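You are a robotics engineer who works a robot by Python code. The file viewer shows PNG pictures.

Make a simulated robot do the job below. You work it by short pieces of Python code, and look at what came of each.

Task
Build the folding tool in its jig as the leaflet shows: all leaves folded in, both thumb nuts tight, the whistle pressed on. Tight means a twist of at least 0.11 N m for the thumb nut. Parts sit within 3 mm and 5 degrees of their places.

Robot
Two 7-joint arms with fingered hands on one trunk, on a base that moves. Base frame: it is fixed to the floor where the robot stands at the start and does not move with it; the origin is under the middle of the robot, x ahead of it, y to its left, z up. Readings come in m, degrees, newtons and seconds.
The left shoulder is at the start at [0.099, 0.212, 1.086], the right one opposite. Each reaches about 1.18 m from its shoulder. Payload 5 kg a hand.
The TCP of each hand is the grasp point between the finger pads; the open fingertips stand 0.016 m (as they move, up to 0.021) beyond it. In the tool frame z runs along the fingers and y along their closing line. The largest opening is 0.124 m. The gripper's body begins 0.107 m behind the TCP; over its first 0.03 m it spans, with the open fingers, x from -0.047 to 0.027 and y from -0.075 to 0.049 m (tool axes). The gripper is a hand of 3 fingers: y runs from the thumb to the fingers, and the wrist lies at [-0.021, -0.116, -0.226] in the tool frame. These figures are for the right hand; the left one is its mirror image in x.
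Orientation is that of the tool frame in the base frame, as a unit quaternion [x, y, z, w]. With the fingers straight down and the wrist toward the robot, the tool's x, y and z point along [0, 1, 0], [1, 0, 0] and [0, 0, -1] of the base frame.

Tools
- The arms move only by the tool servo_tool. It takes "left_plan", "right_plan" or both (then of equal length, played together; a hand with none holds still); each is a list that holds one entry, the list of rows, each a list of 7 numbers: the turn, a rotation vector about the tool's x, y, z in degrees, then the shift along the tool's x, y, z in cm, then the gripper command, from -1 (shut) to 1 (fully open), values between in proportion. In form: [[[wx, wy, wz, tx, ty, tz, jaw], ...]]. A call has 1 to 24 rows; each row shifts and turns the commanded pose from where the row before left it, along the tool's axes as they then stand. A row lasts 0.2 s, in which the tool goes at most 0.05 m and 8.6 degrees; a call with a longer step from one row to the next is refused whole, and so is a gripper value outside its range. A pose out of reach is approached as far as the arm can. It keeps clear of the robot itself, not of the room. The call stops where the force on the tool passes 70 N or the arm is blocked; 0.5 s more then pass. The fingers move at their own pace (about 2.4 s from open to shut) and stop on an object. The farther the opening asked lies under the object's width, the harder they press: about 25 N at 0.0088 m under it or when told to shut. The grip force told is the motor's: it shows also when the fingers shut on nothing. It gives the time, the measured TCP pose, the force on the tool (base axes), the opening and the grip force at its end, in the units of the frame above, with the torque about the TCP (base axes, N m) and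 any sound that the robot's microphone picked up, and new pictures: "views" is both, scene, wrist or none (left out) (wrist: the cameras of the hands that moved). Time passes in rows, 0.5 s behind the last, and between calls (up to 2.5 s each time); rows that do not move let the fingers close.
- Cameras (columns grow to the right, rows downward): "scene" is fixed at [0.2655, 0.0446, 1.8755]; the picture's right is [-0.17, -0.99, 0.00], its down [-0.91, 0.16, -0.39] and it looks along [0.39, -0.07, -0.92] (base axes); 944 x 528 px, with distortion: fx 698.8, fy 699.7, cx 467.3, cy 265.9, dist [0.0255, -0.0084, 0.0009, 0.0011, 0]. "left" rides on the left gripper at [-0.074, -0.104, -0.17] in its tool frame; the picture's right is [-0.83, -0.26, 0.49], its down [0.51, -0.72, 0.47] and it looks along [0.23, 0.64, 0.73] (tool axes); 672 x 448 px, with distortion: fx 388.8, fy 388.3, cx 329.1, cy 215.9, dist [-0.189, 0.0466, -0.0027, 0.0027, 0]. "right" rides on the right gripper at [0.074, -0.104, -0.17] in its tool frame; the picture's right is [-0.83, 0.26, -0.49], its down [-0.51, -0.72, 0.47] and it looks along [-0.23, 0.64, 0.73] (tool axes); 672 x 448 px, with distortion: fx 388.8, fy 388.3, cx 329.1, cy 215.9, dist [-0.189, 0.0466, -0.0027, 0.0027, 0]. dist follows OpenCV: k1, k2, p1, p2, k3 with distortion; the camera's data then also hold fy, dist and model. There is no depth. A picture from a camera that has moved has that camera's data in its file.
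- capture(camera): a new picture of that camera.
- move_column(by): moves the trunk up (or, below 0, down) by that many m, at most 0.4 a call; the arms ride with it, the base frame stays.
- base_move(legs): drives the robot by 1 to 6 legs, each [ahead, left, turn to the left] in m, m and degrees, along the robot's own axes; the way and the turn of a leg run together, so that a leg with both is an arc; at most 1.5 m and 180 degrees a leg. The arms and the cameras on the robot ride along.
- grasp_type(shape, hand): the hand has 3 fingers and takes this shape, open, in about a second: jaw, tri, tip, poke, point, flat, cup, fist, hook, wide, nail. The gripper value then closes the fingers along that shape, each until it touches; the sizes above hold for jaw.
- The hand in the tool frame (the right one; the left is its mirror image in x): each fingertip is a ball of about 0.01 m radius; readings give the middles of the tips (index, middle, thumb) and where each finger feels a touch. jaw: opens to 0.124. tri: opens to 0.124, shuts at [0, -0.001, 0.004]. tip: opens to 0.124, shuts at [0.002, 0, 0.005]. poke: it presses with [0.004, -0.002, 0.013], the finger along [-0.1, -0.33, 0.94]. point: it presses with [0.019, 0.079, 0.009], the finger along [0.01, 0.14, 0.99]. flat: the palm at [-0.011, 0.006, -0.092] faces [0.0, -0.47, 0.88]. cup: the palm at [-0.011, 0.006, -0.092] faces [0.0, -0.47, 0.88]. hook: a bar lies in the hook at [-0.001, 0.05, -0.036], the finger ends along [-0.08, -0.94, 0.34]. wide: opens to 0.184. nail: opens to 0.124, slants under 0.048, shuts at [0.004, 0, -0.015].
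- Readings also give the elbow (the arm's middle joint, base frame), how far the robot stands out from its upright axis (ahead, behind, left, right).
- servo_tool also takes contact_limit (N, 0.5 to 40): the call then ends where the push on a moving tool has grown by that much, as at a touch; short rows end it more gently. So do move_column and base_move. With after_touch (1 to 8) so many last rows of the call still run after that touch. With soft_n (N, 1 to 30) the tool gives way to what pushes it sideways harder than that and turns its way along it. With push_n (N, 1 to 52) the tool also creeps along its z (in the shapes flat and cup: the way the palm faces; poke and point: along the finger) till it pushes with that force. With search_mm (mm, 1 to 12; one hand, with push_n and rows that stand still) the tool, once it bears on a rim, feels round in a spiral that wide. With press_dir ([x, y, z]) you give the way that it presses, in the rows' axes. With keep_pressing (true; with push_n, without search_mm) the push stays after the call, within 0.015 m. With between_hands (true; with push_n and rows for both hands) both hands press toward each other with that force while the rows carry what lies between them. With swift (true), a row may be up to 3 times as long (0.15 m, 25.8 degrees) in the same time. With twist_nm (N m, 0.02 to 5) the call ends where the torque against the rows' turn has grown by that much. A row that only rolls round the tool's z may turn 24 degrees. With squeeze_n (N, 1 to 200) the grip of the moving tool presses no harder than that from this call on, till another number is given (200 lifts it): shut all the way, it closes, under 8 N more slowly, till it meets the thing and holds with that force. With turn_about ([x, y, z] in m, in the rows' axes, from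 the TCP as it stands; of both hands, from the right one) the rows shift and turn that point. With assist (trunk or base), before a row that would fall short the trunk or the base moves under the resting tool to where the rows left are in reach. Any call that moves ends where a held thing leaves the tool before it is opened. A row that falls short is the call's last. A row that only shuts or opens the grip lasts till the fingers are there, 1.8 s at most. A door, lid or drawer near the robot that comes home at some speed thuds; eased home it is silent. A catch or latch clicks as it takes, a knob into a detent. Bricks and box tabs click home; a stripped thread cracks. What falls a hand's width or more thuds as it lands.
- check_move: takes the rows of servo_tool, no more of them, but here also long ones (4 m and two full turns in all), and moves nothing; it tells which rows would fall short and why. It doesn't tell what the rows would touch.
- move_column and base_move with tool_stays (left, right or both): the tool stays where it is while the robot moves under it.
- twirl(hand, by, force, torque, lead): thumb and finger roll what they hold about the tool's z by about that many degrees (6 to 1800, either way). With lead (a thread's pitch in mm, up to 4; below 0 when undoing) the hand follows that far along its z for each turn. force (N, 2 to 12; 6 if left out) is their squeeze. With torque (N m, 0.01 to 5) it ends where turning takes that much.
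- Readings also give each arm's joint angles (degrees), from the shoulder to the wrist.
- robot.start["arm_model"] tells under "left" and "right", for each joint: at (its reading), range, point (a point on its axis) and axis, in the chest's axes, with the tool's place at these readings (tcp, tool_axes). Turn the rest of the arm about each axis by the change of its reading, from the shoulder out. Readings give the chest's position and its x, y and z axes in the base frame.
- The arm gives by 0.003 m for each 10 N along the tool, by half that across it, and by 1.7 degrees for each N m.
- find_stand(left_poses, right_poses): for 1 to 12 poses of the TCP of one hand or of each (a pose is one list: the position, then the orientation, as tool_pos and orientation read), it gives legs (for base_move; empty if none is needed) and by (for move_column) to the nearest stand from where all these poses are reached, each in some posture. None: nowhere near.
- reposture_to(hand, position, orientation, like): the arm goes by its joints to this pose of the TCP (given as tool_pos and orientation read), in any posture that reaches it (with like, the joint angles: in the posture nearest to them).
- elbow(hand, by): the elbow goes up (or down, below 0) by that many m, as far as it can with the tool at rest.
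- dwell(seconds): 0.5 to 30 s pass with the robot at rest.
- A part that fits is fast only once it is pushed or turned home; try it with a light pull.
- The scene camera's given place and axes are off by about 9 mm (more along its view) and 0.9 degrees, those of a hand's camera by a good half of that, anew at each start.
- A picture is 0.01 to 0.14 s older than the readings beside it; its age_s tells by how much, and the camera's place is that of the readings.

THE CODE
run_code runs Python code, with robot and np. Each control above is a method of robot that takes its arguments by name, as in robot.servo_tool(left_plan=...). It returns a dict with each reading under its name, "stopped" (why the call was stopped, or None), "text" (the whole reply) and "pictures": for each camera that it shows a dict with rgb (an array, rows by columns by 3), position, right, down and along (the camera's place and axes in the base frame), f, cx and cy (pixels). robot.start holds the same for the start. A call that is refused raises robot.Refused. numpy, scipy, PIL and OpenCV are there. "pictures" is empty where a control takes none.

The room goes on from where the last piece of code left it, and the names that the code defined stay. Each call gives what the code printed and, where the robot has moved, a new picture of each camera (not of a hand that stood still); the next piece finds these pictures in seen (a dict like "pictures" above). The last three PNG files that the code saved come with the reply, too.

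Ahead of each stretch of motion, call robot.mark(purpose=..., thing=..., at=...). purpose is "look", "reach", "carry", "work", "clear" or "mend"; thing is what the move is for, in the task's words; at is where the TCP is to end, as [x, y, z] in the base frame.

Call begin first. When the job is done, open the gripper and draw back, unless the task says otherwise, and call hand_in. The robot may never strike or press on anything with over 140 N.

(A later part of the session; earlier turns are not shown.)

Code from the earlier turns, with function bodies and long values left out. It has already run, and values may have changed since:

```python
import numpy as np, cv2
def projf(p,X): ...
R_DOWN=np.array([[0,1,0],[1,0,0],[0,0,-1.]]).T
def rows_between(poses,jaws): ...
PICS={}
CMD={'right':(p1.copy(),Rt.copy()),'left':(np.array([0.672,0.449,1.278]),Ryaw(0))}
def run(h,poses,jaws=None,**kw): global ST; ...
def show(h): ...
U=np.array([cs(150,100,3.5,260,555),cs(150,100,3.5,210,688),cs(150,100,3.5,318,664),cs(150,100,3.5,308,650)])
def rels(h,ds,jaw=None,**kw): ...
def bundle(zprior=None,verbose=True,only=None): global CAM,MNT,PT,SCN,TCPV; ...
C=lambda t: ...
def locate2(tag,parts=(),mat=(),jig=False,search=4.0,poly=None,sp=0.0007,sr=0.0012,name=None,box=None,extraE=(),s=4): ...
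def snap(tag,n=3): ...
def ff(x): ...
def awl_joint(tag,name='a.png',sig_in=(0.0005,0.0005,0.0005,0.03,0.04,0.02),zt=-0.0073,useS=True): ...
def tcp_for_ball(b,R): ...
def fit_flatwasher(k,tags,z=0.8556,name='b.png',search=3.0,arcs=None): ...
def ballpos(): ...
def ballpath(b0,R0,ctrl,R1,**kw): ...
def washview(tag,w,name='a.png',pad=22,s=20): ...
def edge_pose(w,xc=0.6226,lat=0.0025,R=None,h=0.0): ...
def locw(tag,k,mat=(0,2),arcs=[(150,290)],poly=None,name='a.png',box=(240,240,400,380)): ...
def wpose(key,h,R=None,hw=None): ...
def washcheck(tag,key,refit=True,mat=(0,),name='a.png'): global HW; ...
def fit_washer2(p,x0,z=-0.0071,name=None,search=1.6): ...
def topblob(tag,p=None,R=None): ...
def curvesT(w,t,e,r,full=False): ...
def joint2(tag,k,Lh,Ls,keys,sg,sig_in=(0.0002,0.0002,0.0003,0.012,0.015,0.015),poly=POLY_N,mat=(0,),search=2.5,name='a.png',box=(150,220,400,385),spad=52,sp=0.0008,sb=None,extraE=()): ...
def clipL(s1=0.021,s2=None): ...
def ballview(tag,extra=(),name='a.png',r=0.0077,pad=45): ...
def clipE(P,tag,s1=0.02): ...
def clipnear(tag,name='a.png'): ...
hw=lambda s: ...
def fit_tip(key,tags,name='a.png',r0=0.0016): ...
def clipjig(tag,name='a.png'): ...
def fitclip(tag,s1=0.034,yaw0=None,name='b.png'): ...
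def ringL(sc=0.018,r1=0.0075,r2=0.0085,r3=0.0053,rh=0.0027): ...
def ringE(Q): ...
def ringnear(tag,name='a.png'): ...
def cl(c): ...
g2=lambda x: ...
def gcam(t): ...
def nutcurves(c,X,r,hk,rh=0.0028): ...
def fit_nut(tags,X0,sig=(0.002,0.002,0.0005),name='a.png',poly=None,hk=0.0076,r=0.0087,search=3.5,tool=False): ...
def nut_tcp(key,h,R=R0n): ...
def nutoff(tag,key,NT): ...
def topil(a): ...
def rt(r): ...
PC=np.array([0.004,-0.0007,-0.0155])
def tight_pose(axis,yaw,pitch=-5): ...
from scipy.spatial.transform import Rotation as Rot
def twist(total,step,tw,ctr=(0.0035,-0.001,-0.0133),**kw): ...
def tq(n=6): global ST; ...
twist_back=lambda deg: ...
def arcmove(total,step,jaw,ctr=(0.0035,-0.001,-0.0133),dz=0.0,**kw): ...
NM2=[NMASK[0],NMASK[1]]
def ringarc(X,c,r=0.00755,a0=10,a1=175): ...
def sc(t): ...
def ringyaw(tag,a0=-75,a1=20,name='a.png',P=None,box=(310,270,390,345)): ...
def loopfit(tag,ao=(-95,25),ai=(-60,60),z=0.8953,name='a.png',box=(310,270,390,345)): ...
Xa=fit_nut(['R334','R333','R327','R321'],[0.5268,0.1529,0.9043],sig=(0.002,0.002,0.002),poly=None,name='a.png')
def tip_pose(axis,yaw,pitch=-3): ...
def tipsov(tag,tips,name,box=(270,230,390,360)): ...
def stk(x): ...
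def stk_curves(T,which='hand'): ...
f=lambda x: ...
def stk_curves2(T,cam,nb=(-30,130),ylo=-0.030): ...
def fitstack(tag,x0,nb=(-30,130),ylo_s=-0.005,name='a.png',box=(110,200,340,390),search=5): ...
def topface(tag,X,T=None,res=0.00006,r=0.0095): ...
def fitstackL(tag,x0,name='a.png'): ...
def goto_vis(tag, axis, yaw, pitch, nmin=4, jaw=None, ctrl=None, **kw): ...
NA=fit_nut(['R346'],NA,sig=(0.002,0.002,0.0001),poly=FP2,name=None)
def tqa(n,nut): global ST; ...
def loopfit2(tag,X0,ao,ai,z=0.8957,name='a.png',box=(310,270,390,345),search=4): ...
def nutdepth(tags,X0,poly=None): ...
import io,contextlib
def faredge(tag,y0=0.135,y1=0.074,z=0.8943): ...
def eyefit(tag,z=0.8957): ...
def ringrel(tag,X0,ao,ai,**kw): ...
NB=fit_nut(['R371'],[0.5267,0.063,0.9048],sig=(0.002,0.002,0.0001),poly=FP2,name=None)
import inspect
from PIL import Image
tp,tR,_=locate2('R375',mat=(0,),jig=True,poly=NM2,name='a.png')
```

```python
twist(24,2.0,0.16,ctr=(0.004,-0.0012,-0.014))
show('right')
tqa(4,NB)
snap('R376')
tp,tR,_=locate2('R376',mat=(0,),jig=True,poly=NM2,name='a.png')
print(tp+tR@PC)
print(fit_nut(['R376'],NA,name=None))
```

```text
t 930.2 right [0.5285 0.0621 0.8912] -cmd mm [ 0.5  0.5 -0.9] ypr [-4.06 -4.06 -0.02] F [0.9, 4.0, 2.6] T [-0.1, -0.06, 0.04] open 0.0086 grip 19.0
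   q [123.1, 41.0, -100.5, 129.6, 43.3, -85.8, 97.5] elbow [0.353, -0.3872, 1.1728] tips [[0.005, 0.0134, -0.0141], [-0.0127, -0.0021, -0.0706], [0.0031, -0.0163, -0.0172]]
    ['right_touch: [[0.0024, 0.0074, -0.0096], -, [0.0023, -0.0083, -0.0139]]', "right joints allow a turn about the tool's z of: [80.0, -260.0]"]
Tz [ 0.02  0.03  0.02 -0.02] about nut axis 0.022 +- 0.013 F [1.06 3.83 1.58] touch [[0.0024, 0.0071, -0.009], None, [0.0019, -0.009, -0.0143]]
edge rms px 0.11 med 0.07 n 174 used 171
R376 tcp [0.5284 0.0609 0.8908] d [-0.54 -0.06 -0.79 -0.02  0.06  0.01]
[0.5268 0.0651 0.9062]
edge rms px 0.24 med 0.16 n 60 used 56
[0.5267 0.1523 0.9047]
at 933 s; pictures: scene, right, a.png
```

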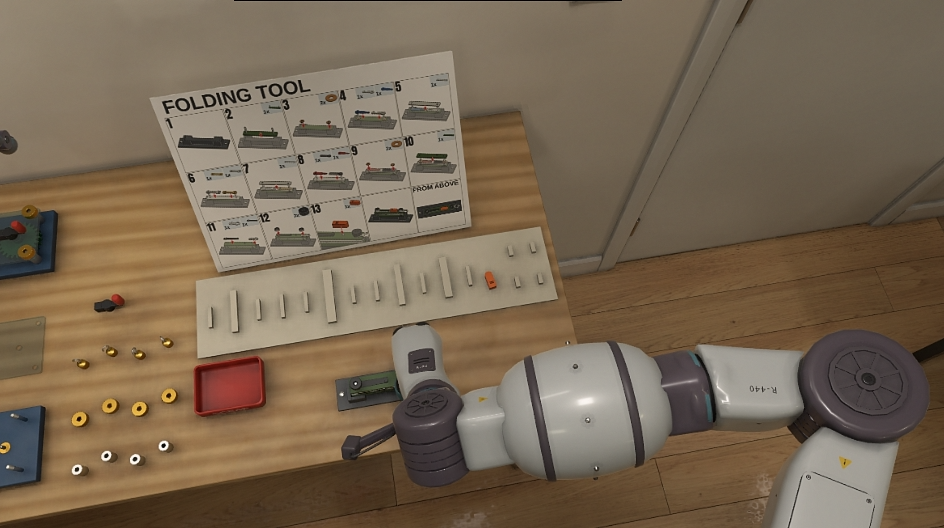

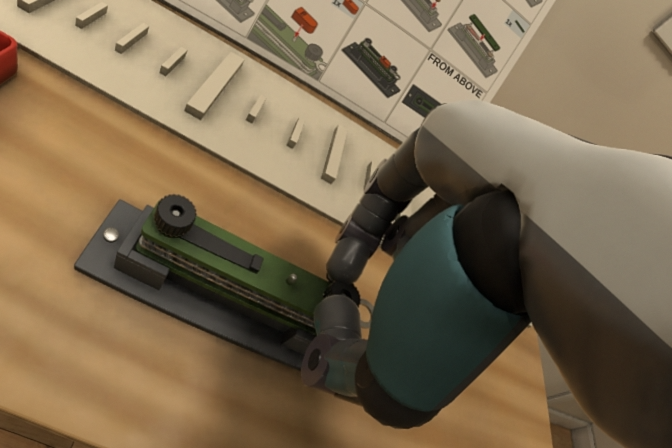

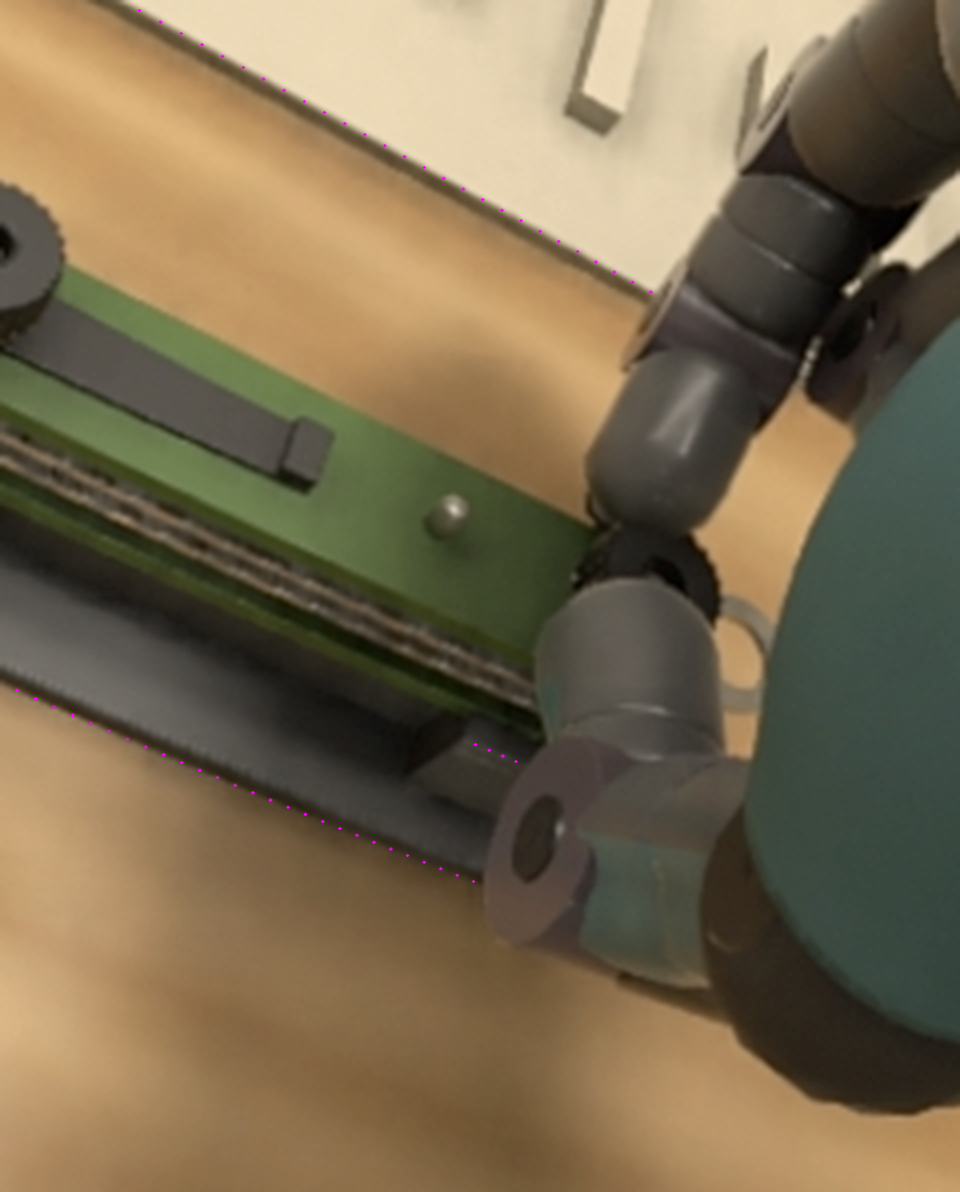

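```python
rels('right',[(0,-0.0007,-0.0001),(0,-0.0014,-0.0003),(0,-0.002,-0.0004)],jaw=-1)
show('right')
tqa(2,NB)
snap('R377')
tp,tR,_=locate2('R377',mat=(0,),jig=True,poly=NM2,name='a.png')
print(tp+tR@PC)
print(fit_nut(['R377'],NA,name=None))
```

```text
t 933.3 right [0.5287 0.06   0.892 ] -cmd mm [0.7 0.4 0.3] ypr [-4.05 -4.14 -0.1 ] F [1.4, 6.0, 2.4] T [-0.05, -0.08, 0.04] open 0.0083 grip 18.4
   q [123.1, 41.2, -100.5, 129.7, 43.3, -85.9, 97.4] elbow [0.3496, -0.389, 1.1734] tips [[0.0055, 0.0135, -0.0137], [-0.0127, -0.0021, -0.0706], [0.0038, -0.016, -0.0171]]
    ['right_touch: [[0.0035, 0.0072, -0.0085], -, [0.0025, -0.0094, -0.0144]]', "right joints allow a turn about the tool's z of: [80.0, -250.0]"]
Tz [0.04 0.04] about nut axis 0.056 +- 0.018 F [1.84 5.52 2.77] touch [[0.0034, 0.007, -0.0092], None, [0.0018, -0.009, -0.0141]]
edge rms px 0.13 med 0.08 n 176 used 174
R377 tcp [0.528  0.0597 0.8913] d [-0.65 -0.19 -0.67 -0.02  0.04  0.02]
[0.5265 0.0638 0.9067]
edge rms px 0.28 med 0.37 n 60 used 29
[0.5276 0.1525 0.9051]
at 936 s; pictures: scene, a.png
```

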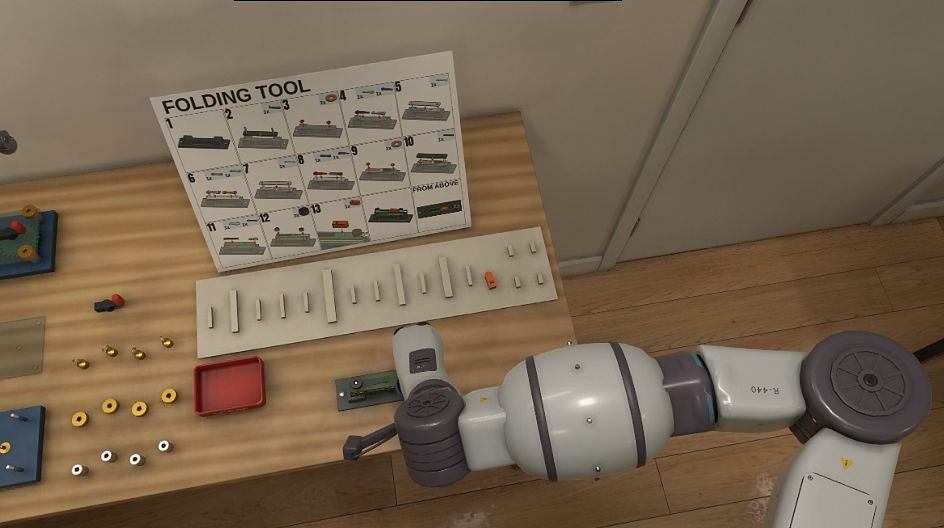

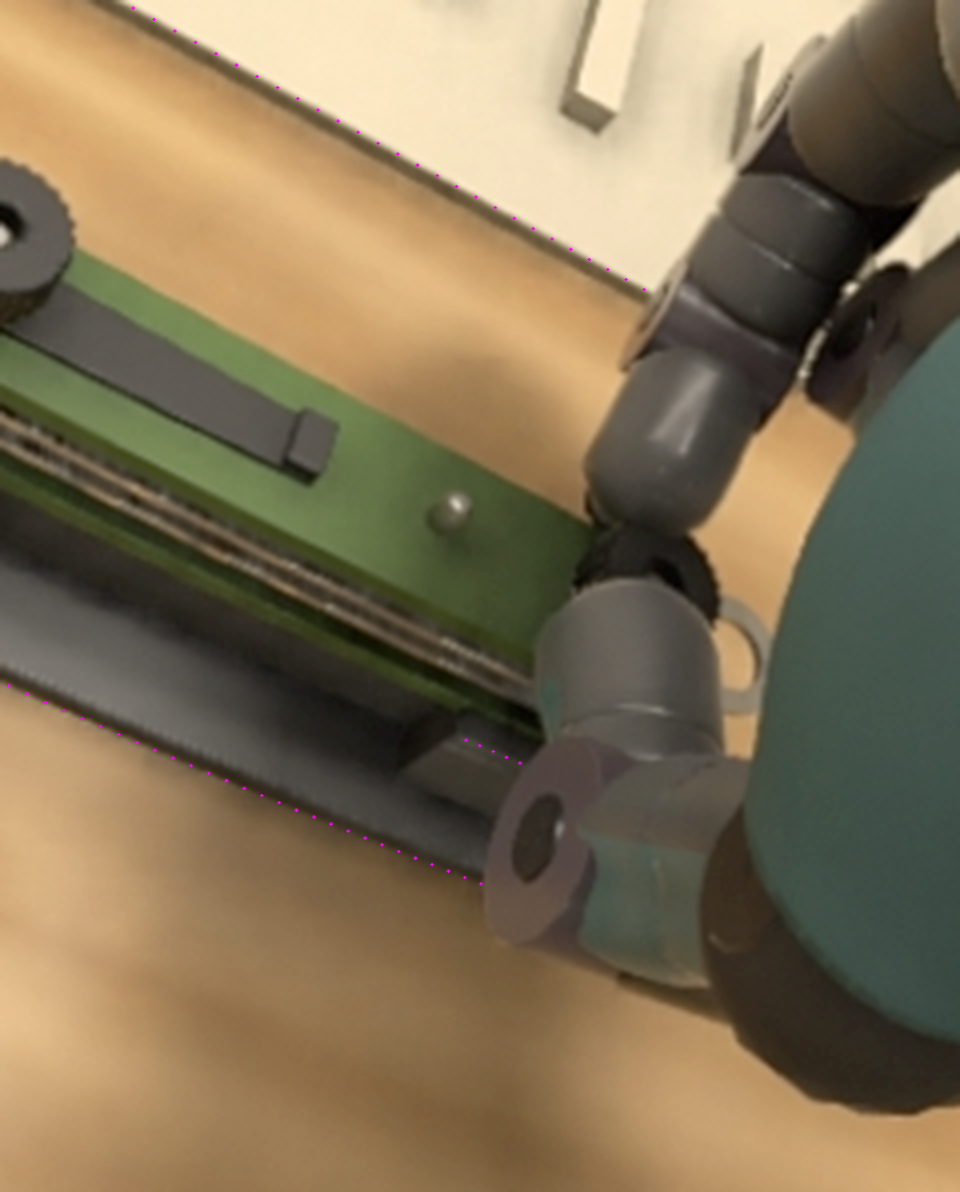

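```python
p0,R0_=CMD['right'];c=p0+R0_@np.array((0.003,-0.0012,-0.014));n=9;ps=[]
for i in range(n+1):
    Q=Rot.from_euler('z',-18*i/n,degrees=True).as_matrix();ps.append((c+Q@(p0-c)+np.array([0,0.002,-0.0003])*min(1,i/4),Q@R0_))
run('right',ps,-1,twist_nm=0.12)
show('right')
tqa(4,NB)
snap('R378')
tp,tR,_=locate2('R378',mat=(0,),jig=True,poly=NM2,name='a.png')
print(tp+tR@PC)
print(fit_nut(['R378'],NA,name=None))
```

```text
t 938.6 right [0.528  0.0616 0.8912] -cmd mm [ 1.1  0.5 -0.2] ypr [-21.7   -4.2    0.06] F [3.4, 5.4, 1.4] T [-0.01, 0.01, 0.08] open 0.0088 grip 19.3
   q [122.1, 35.5, -99.4, 127.3, 46.9, -99.6, 113.2] elbow [0.3768, -0.3517, 1.1684] tips [[0.0055, 0.0135, -0.0137], [-0.0127, -0.0021, -0.0706], [0.0031, -0.0172, -0.015]]
    ['right_touch: [[0.0016, 0.0063, -0.0088], -, [0.0025, -0.0088, -0.0156]]', "right joints allow a turn about the tool's z of: [60.0, -270.0]"]
Tz [0.12 0.09 0.06 0.1 ] about nut axis 0.104 +- 0.013 F [2.54 4.8  0.95] touch [[0.0009, 0.006, -0.0109], None, [0.0031, -0.0093, -0.0153]]
edge rms px 0.12 med 0.08 n 159 used 159
R378 tcp [0.5276 0.0605 0.8906] d [-0.26 -0.88 -0.64 -0.01  0.03  0.  ]
[0.5274 0.0649 0.906 ]
edge rms px 0.27 med 0.19 n 60 used 55
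[0.5265 0.152  0.9053]
at 941 s; pictures: scene, right, a.png
```

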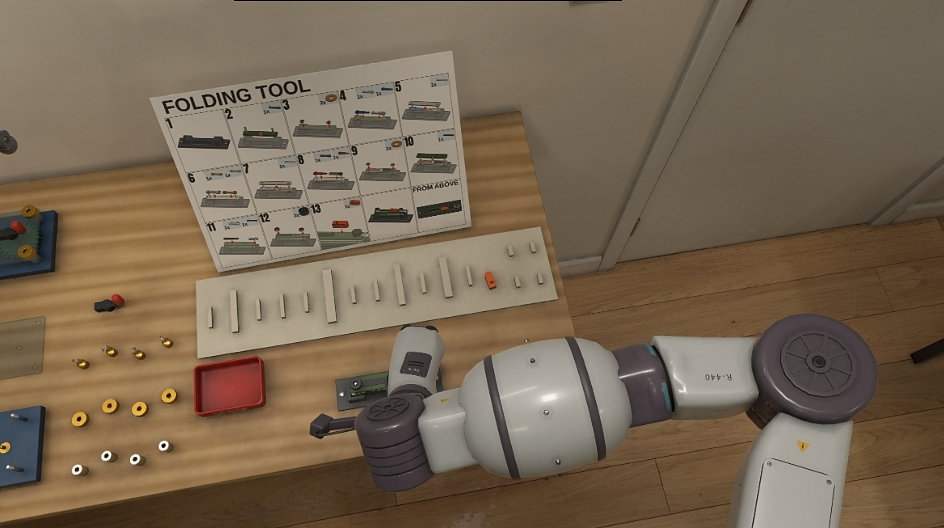

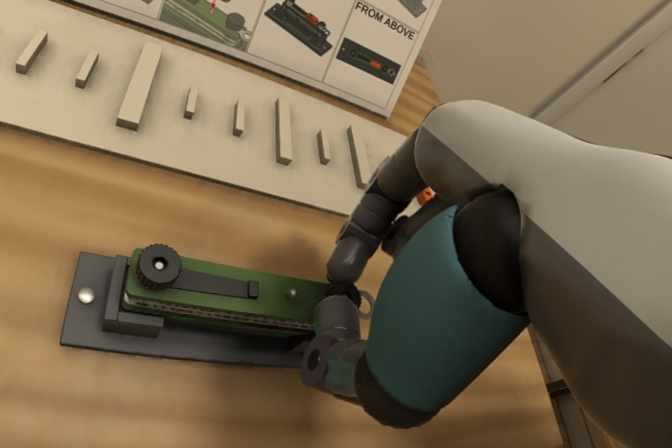

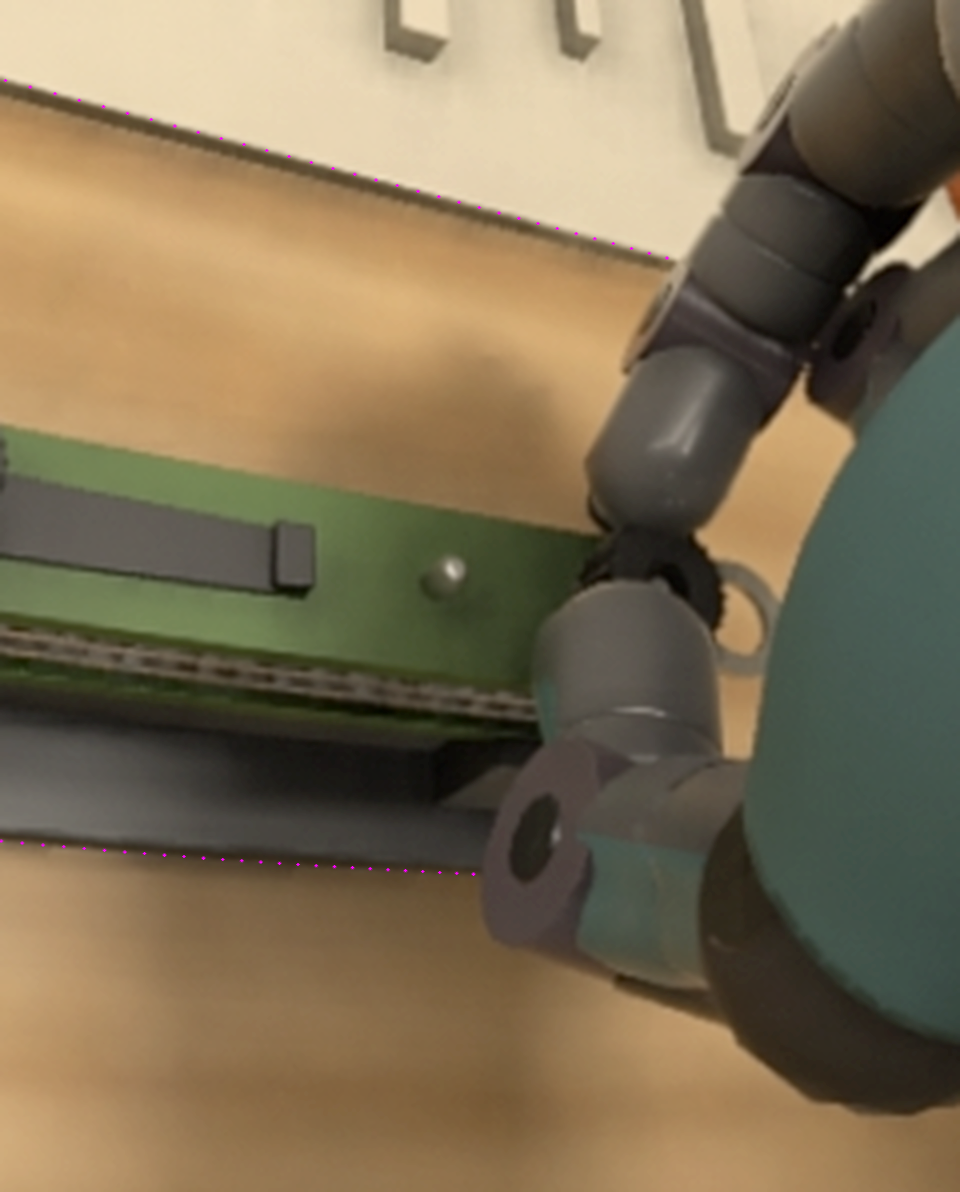

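```python
def twposes(total,step,ctr,shift=(0,0,0)):
    p0,R0_=CMD['right'];c=p0+R0_@np.array(ctr);n=int(np.ceil(abs(total)/step));ps=[]
    for i in range(n+1):
        Q=Rot.from_euler('z',-total*i/n,degrees=True).as_matrix();ps.append((c+Q@(p0-c)+np.array(shift)*i/n,Q@R0_))
    return ps
ps=twposes(14,1.75,(0.002,-0.0015,-0.014))
r=robot.check_move(right_plan=[rows_between(ps,[-1]*(len(ps)-1))]);print(r['text'])
print([ (j['range']) for j in robot.start['arm_model']['right']['joints']] if 'joints' in robot.start['arm_model']['right'] else robot.start['arm_model']['right'])
ringrel('R378',[0.527,0.045],(-115,-20),(-125,5),name='a.png')
```

```text
every row is in reach
right fingertips at the last pose, as now bent (base frame): [[0.539, 0.057, 0.905], [0.513, 0.053, 0.961], [0.514, 0.073, 0.905]]
{'at': [15.24, 121.22, 31.92, 108.99, 97.12, -57.14, 39.78], 'range': [[-66.0, 170.0], [-23.0, 147.0], [-147.0, 147.0], [2.0, 144.0], [-164.0, 164.0], [-115.0, 115.0], [-172.0, 172.0]], 'point': [[0.02, -0.128, 0.0], [0.02, -0.2117, 0.0], [0.0004, -0.3345, 0.0718], [-0.0201, -0.611, 0.2629], [0.0833, -0.5609, 0.3527], [0.2954, -0.3996, 0.4911], [0.348, -0.3996, 0.4752]], 'axis': [[0.0, -1.0, 0.0], [-0.9648, 0.0, -0.263], [-0.1363, -0.8552, 0.5], [-0.701, 0.4399, 0.5613], [0.7062, 0.5374, 0.4609], [0.1851, -0.7685, 0.6125], [0.9572, -0.0001, -0.2893]], 'slides': [False, False, False, False, False, False, False], 'tcp': [0.522, -0.3782, 0.3774], 'tool_axes': [[0.0001, 1.0, 0.0], [0.8071, -0.0001, 0.5904], [0.5904, 0.0, -0.8071]]}
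R378 loop offset 9.75 ring vs scale deg 3.0 scale vs world -0.58
at 941 s; pictures: scene, a.png
```

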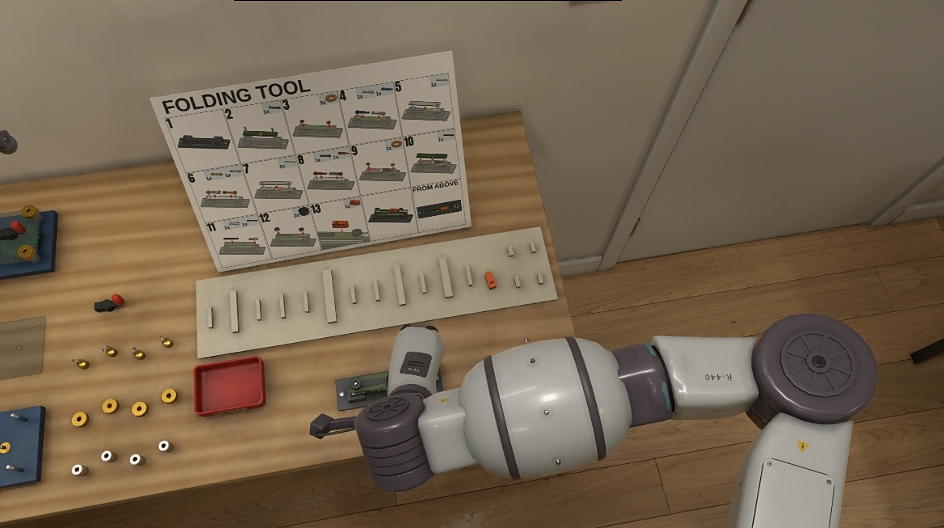

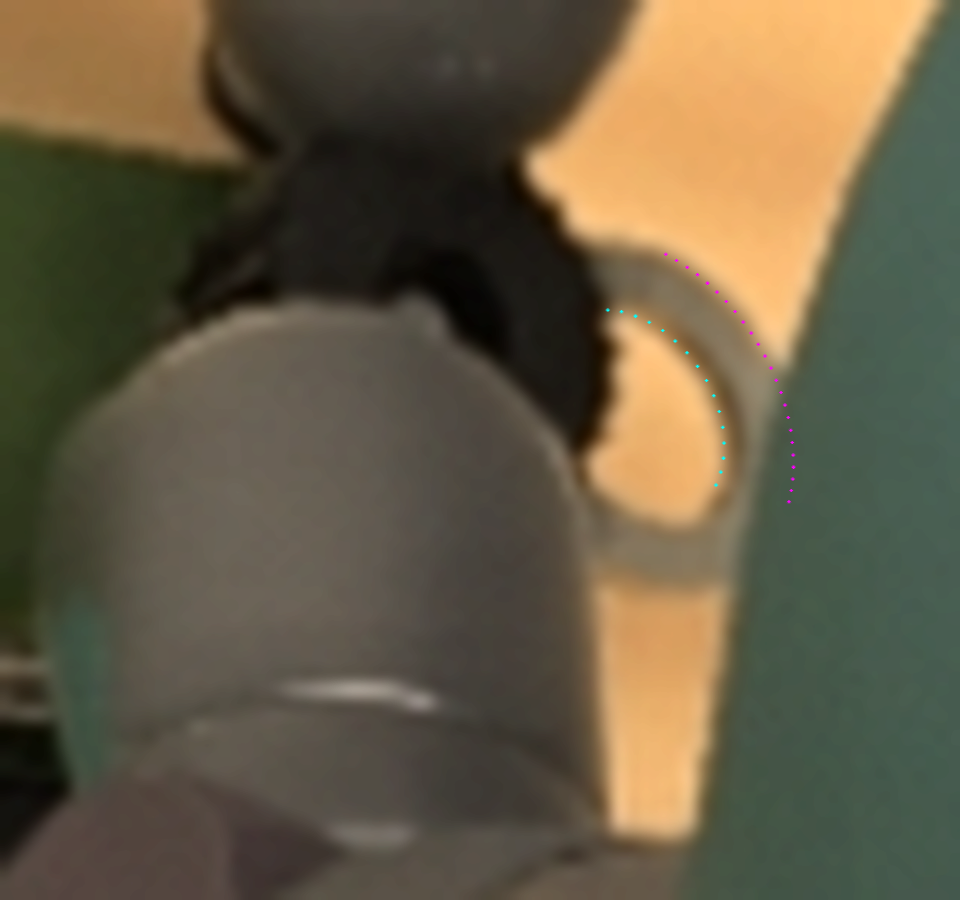

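```python
ps=twposes(14,1.75,(0.0015,-0.0015,-0.014),shift=(0.0002,0.0003,-0.0003))
run('right',ps,-1,twist_nm=0.065)
show('right')
tqa(4,NB)
snap('R379')
tp,tR,_=locate2('R379',mat=(0,),jig=True,poly=NM2,name='a.png')
print(tp+tR@PC)
print(fit_nut(['R379'],NA,name=None))
```

```text
t 943.6 right [0.5267 0.0603 0.8906] -cmd mm [ 0.2 -0.8 -0.5] ypr [-36.1   -4.05  -0.13] F [1.9, 2.9, 2.2] T [-0.05, 0.0, 0.01] open 0.01 grip 19.4
   q [126.5, 30.5, -104.0, 123.7, 55.5, -104.6, 128.3] elbow [0.3969, -0.3137, 1.1986] tips [[0.0054, 0.0129, -0.0152], [-0.0127, -0.0021, -0.0706], [0.0053, -0.0173, -0.0161]]
    ['right_touch: [[0.0019, 0.0065, -0.0105], -, [0.003, -0.0101, -0.015]]', "right joints allow a turn about the tool's z of: [50.0, -290.0]"]
Tz [0.05 0.05 0.05 0.04] about nut axis 0.055 +- 0.013 F [2.6  3.54 1.94] touch [[0.0014, 0.0057, -0.0089], None, [0.0026, -0.0099, -0.0134]]
edge rms px 0.14 med 0.11 n 163 used 161
R379 tcp [0.527  0.0596 0.8909] d [ 0.32 -0.88 -0.09  0.03 -0.02 -0.06]
[0.528  0.0639 0.9063]
edge rms px 0.31 med 0.23 n 60 used 56
[0.5259 0.152  0.9053]
at 946 s; pictures: scene, right, a.png
```

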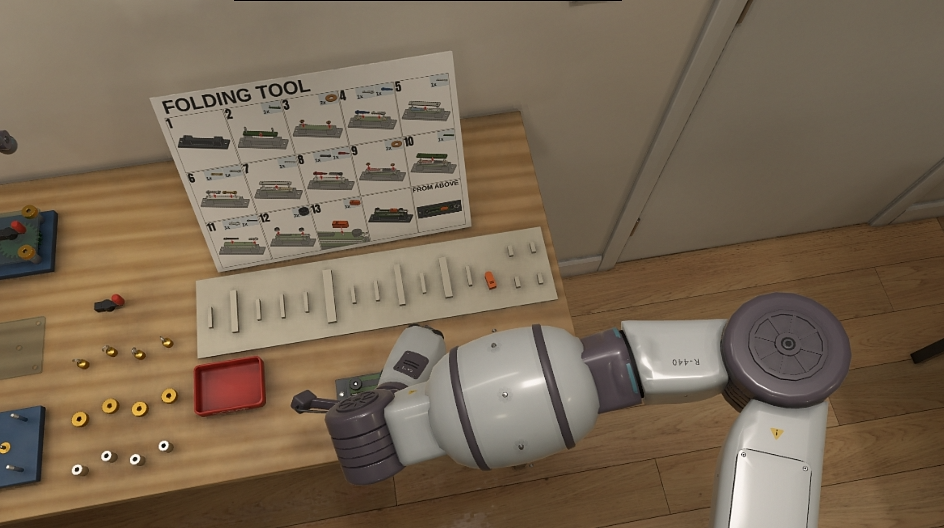

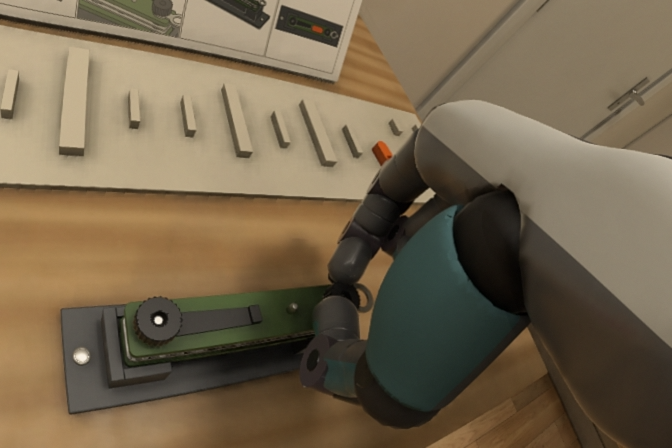

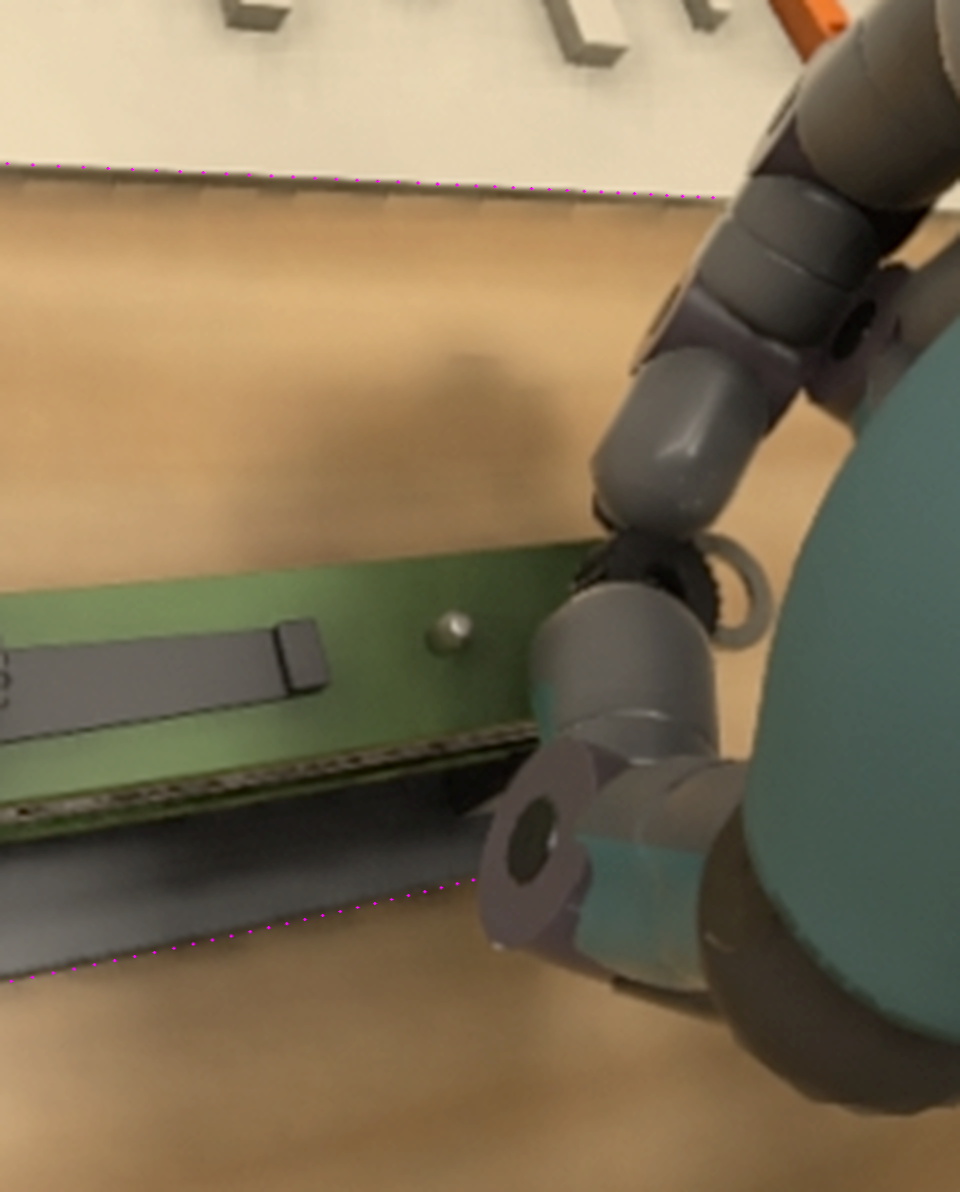

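```python
print([k for k in PICS['R379'].keys()])
for i in range(328,380):
    t='R%d'%i
    if t in TCPV:
        tp,tR=TCPV[t];e=Rot.from_matrix(tR@R_DOWN.T).as_euler('ZYX',degrees=True)
        print(t,(tp+tR@PC).round(4),e.round(1),{k:PICS[t][k] for k in PICS[t] if k in ('t','open','opening')})
```

```text
['position', 'right', 'down', 'along', 'f', 'cx', 'cy', 'fy', 'dist', 'model', 'age_s', 'rgb', 'sd', 'cam', 'tp', 'tR', 'tips']
R328 [0.5246 0.0632 0.9146] [0.3 0.1 0.1] {}
R329 [0.5246 0.062  0.9109] [0.4 0.1 0.2] {}
R330 [0.5246 0.062  0.9107] [0.4 0.1 0.2] {}
R331 [0.5252 0.062  0.9085] [0.4 0.1 0.2] {}
R332 [0.525  0.0622 0.9062] [0.3 0.1 0.1] {}
R333 [0.5251 0.0621 0.9061] [0.4 0.1 0.2] {}
R334 [0.5249 0.0632 0.946 ] [ 0.2 -2.9  0.1] {}
R335 [0.5243 0.0645 0.9238] [ 8.  -3.1  0.2] {}
R336 [0.5234 0.0661 0.9249] [ 8.  -3.1  0.2] {}
R338 [0.5236 0.0661 0.9316] [ 8.  -3.3  0.2] {}
R339 [0.5234 0.0661 0.9317] [ 8.  -3.2  0.2] {}
R340 [0.5291 0.0664 0.9558] [ 8.1 -3.3  0.2] {}
R341 [0.522  0.1082 0.9005] [ 0.3 -3.1  0.5] {}
R342 [0.5155 0.1114 0.8957] [ 0.3 -3.2  0.5] {}
R343 [0.5132 0.1117 0.8954] [ 0.3 -3.2  0.5] {}
R344 [0.5264 0.1522 0.9458] [ 9.9 -3.2  0.4] {}
R345 [0.526  0.1541 0.9083] [20.1 -4.3  0.2] {}
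R346 [0.5257 0.1527 0.9051] [20.  -4.2  0.2] {}
R347 [0.5259 0.1524 0.9048] [19.9 -4.2  0.3] {}
R350 [0.5275 0.1526 0.905 ] [-18.8  -4.2   0.5] {}
R351 [0.5253 0.0625 0.9087] [20.1 -3.7  0.1] {}
R352 [0.5267 0.0628 0.9069] [20.  -3.8  0. ] {}
R353 [0.5266 0.0627 0.9061] [20.  -3.8  0. ] {}
R354 [0.5262 0.062  0.9046] [20.  -3.8 -0.1] {}
R355 [0.5258 0.0622 0.9044] [20.  -3.8  0.1] {}
R356 [0.5258 0.0623 0.9057] [20.1 -3.8  0.1] {}
R357 [0.5266 0.0626 0.9064] [19.9 -3.9 -0.1] {}
R359 [0.5272 0.0622 0.9066] [-2.1 -4.1 -0.1] {}
R360 [0.5267 0.0623 0.9069] [-26.1  -3.8  -0.3] {}
R361 [0.5271 0.063  0.905 ] [20.9 -3.9  0.1] {}
R362 [0.5268 0.0628 0.9067] [20.8 -4.1  0.2] {}
R363 [0.5264 0.0623 0.9069] [-21.7  -4.1  -0.1] {}
R364 [0.5263 0.0617 0.9049] [20.8 -4.1 -0.1] {}
R365 [0.5274 0.0443 0.8948] [ 0.1 -3.9 -0.1] {}
R366 [0.5313 0.0446 0.896 ] [ 0.1 -3.8 -0.1] {}
R367 [0.5314 0.0446 0.8969] [ 0.1 -3.9 -0. ] {}
R368 [0.5344 0.0454 0.9009] [ 0.1 -3.9 -0.1] {}
R369 [0.536  0.0457 0.9005] [ 0.1 -3.8 -0.1] {}
R370 [0.5366 0.0456 0.8998] [ 0.2 -3.9 -0. ] {}
R371 [0.5279 0.0636 0.9054] [19.7 -3.9 -0.3] {}
R372 [0.5279 0.0636 0.9054] [19.6 -3.9 -0.3] {}
R373 [0.5261 0.062  0.9057] [20.1 -3.9 -0.4] {}
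R374 [0.5263 0.0639 0.9054] [20.1 -3.8 -0.3] {}
R375 [0.5267 0.0636 0.9055] [20.2 -4.  -0.3] {}
R376 [0.5268 0.0651 0.9062] [-4.  -4.2 -0. ] {}
R377 [0.5265 0.0638 0.9067] [-4.  -4.2 -0. ] {}
R378 [0.5274 0.0649 0.906 ] [-21.9  -4.2   0. ] {}
R379 [0.528  0.0639 0.9063] [-36.2  -4.   -0.2] {}
at 946 s; pictures: none, as the robot has not moved
```

```python
from scipy.ndimage import map_coordinates
def unwrapnut(tag,X,r=0.0087,zs=np.linspace(0.0,-0.0076,16),rs=np.linspace(0.0105,0.0065,16)):
    c=C(tag);g=np.asarray(c['rgb'],float).mean(2);a=np.radians(np.arange(0,360,1.0))
    rows=[]
    for rr in rs[::-1]:
        P=np.array(X)+np.c_[rr*np.cos(a),rr*np.sin(a),0*a];uv=projf(c,P);rows.append(map_coordinates(g,[uv[:,1],uv[:,0]],order=3))
    for z in zs:
        P=np.array(X)+np.c_[r*np.cos(a),r*np.sin(a),z+0*a];uv=projf(c,P);rows.append(map_coordinates(g,[uv[:,1],uv[:,0]],order=3))
    return np.array(rows)
from scipy.ndimage import gaussian_filter1d
def hp(U): 
    L=np.log(np.maximum(U,1)+8);return L-gaussian_filter1d(L,6,axis=1,mode='wrap')
XB={}
ims=[]
for t in ['R351','R356','R361','R364','R372','R373']:
    with contextlib.redirect_stdout(io.StringIO()):
        XB[t]=fit_nut([t],NB,name=None,poly=NM2)
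        Xa=fit_nut([t],NA,name=None)
    print(t,XB[t].round(4),Xa.round(4))
    U=hp(unwrapnut(t,XB[t]));ims.append(np.clip(128+U*900,0,255));ims.append(np.zeros((2,360)))
U=hp(unwrapnut('R372',Xa));ims.append(np.clip(128+U*900,0,255))
Image.fromarray(np.vstack(ims).astype(np.uint8)).resize((1440,4*sum(len(i) for i in ims)),Image.BICUBIC).save('a.png')
ims=[]
for t in ['R351','R356','R361','R364','R372','R379']:
    c=C(t);u,v=np.round(projf(c,NB)[0]).astype(int);im=np.asarray(c['rgb'],float)[v-30:v+30,u-30:u+30]
    ims.append(cv2.resize(np.clip((im/255*3.0)**0.7*255,0,255).astype(np.uint8),(600,600),interpolation=cv2.INTER_CUBIC))
Image.fromarray(np.vstack([np.hstack(ims[:3]),np.hstack(ims[3:])])).save('b.png')
```

```text
R351 [0.5266 0.0626 0.9048] [0.5267 0.1528 0.905 ]
Traceback (most recent call last):
  File "code545", line 17, in <module>
    XB[t]=fit_nut([t],NB,name=None,poly=NM2)
          ~~~~~~~^^^^^^^^^^^^^^^^^^^^^^^^^^^
  File "code438", line 16, in fit_nut
    x=edges_fit(cams,f,np.zeros(3),sig,search=search);ims=[]
  File "code25", line 33, in edges_fit
    n=sum(len(t[2]) for t in T);r=s.fun[:n]*sc;w=np.concatenate([t[2] for t in T]); print('edge rms px %.2f med %.2f n %d used %d'%(np.sqrt(np.mean(r**2)),np.median(np.abs(r[w>0])),n,(w>0).sum()))
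                                                 ~~~~~~~~~~~~~~^^^^^^^^^^^^^^^^^^^
ValueError: need at least one array to concatenate
at 946 s; pictures: none, as the robot has not moved
```

```python
XB={};ims=[]
for t in ['R351','R356','R361','R364','R372','R373']:
    with contextlib.redirect_stdout(io.StringIO()):
        Xa=fit_nut([t],NA,name=None)
        try: XB[t]=fit_nut([t],NB,name=None,poly=None)
        except Exception as e: XB[t]=np.array(NB)
    print(t,XB[t].round(4),Xa.round(4))
    U=hp(unwrapnut(t,XB[t]));ims.append(np.clip(128+U*900,0,255));ims.append(np.zeros((2,360)))
U=hp(unwrapnut('R373',Xa));ims.append(np.clip(128+U*900,0,255))
Image.fromarray(np.vstack(ims).astype(np.uint8)).resize((1440,4*sum(len(i) for i in ims)),Image.BICUBIC).save('a.png')
ims=[]
for t in ['R351','R356','R361','R364','R372','R379']:
    c=C(t);u,v=np.round(projf(c,NB)[0]).astype(int);im=np.asarray(c['rgb'],float)[v-30:v+30,u-30:u+30]
    ims.append(cv2.resize(np.clip((im/255*3.0)**0.7*255,0,255).astype(np.uint8),(600,600),interpolation=cv2.INTER_CUBIC))
Image.fromarray(np.vstack([np.hstack(ims[:3]),np.hstack(ims[3:])])).save('b.png')
```

```text
R351 [0.5265 0.0626 0.9046] [0.5267 0.1528 0.905 ]
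R356 [0.5269 0.0624 0.9047] [0.526  0.1525 0.905 ]
R361 [0.527  0.063  0.9047] [0.5267 0.1531 0.905 ]
R364 [0.5262 0.0622 0.9048] [0.5267 0.1524 0.905 ]
R372 [0.5263 0.063  0.9046] [0.5261 0.153  0.905 ]
R373 [0.5263 0.063  0.9047] [0.5261 0.153  0.905 ]
at 946 s; pictures: a.png, b.png
```

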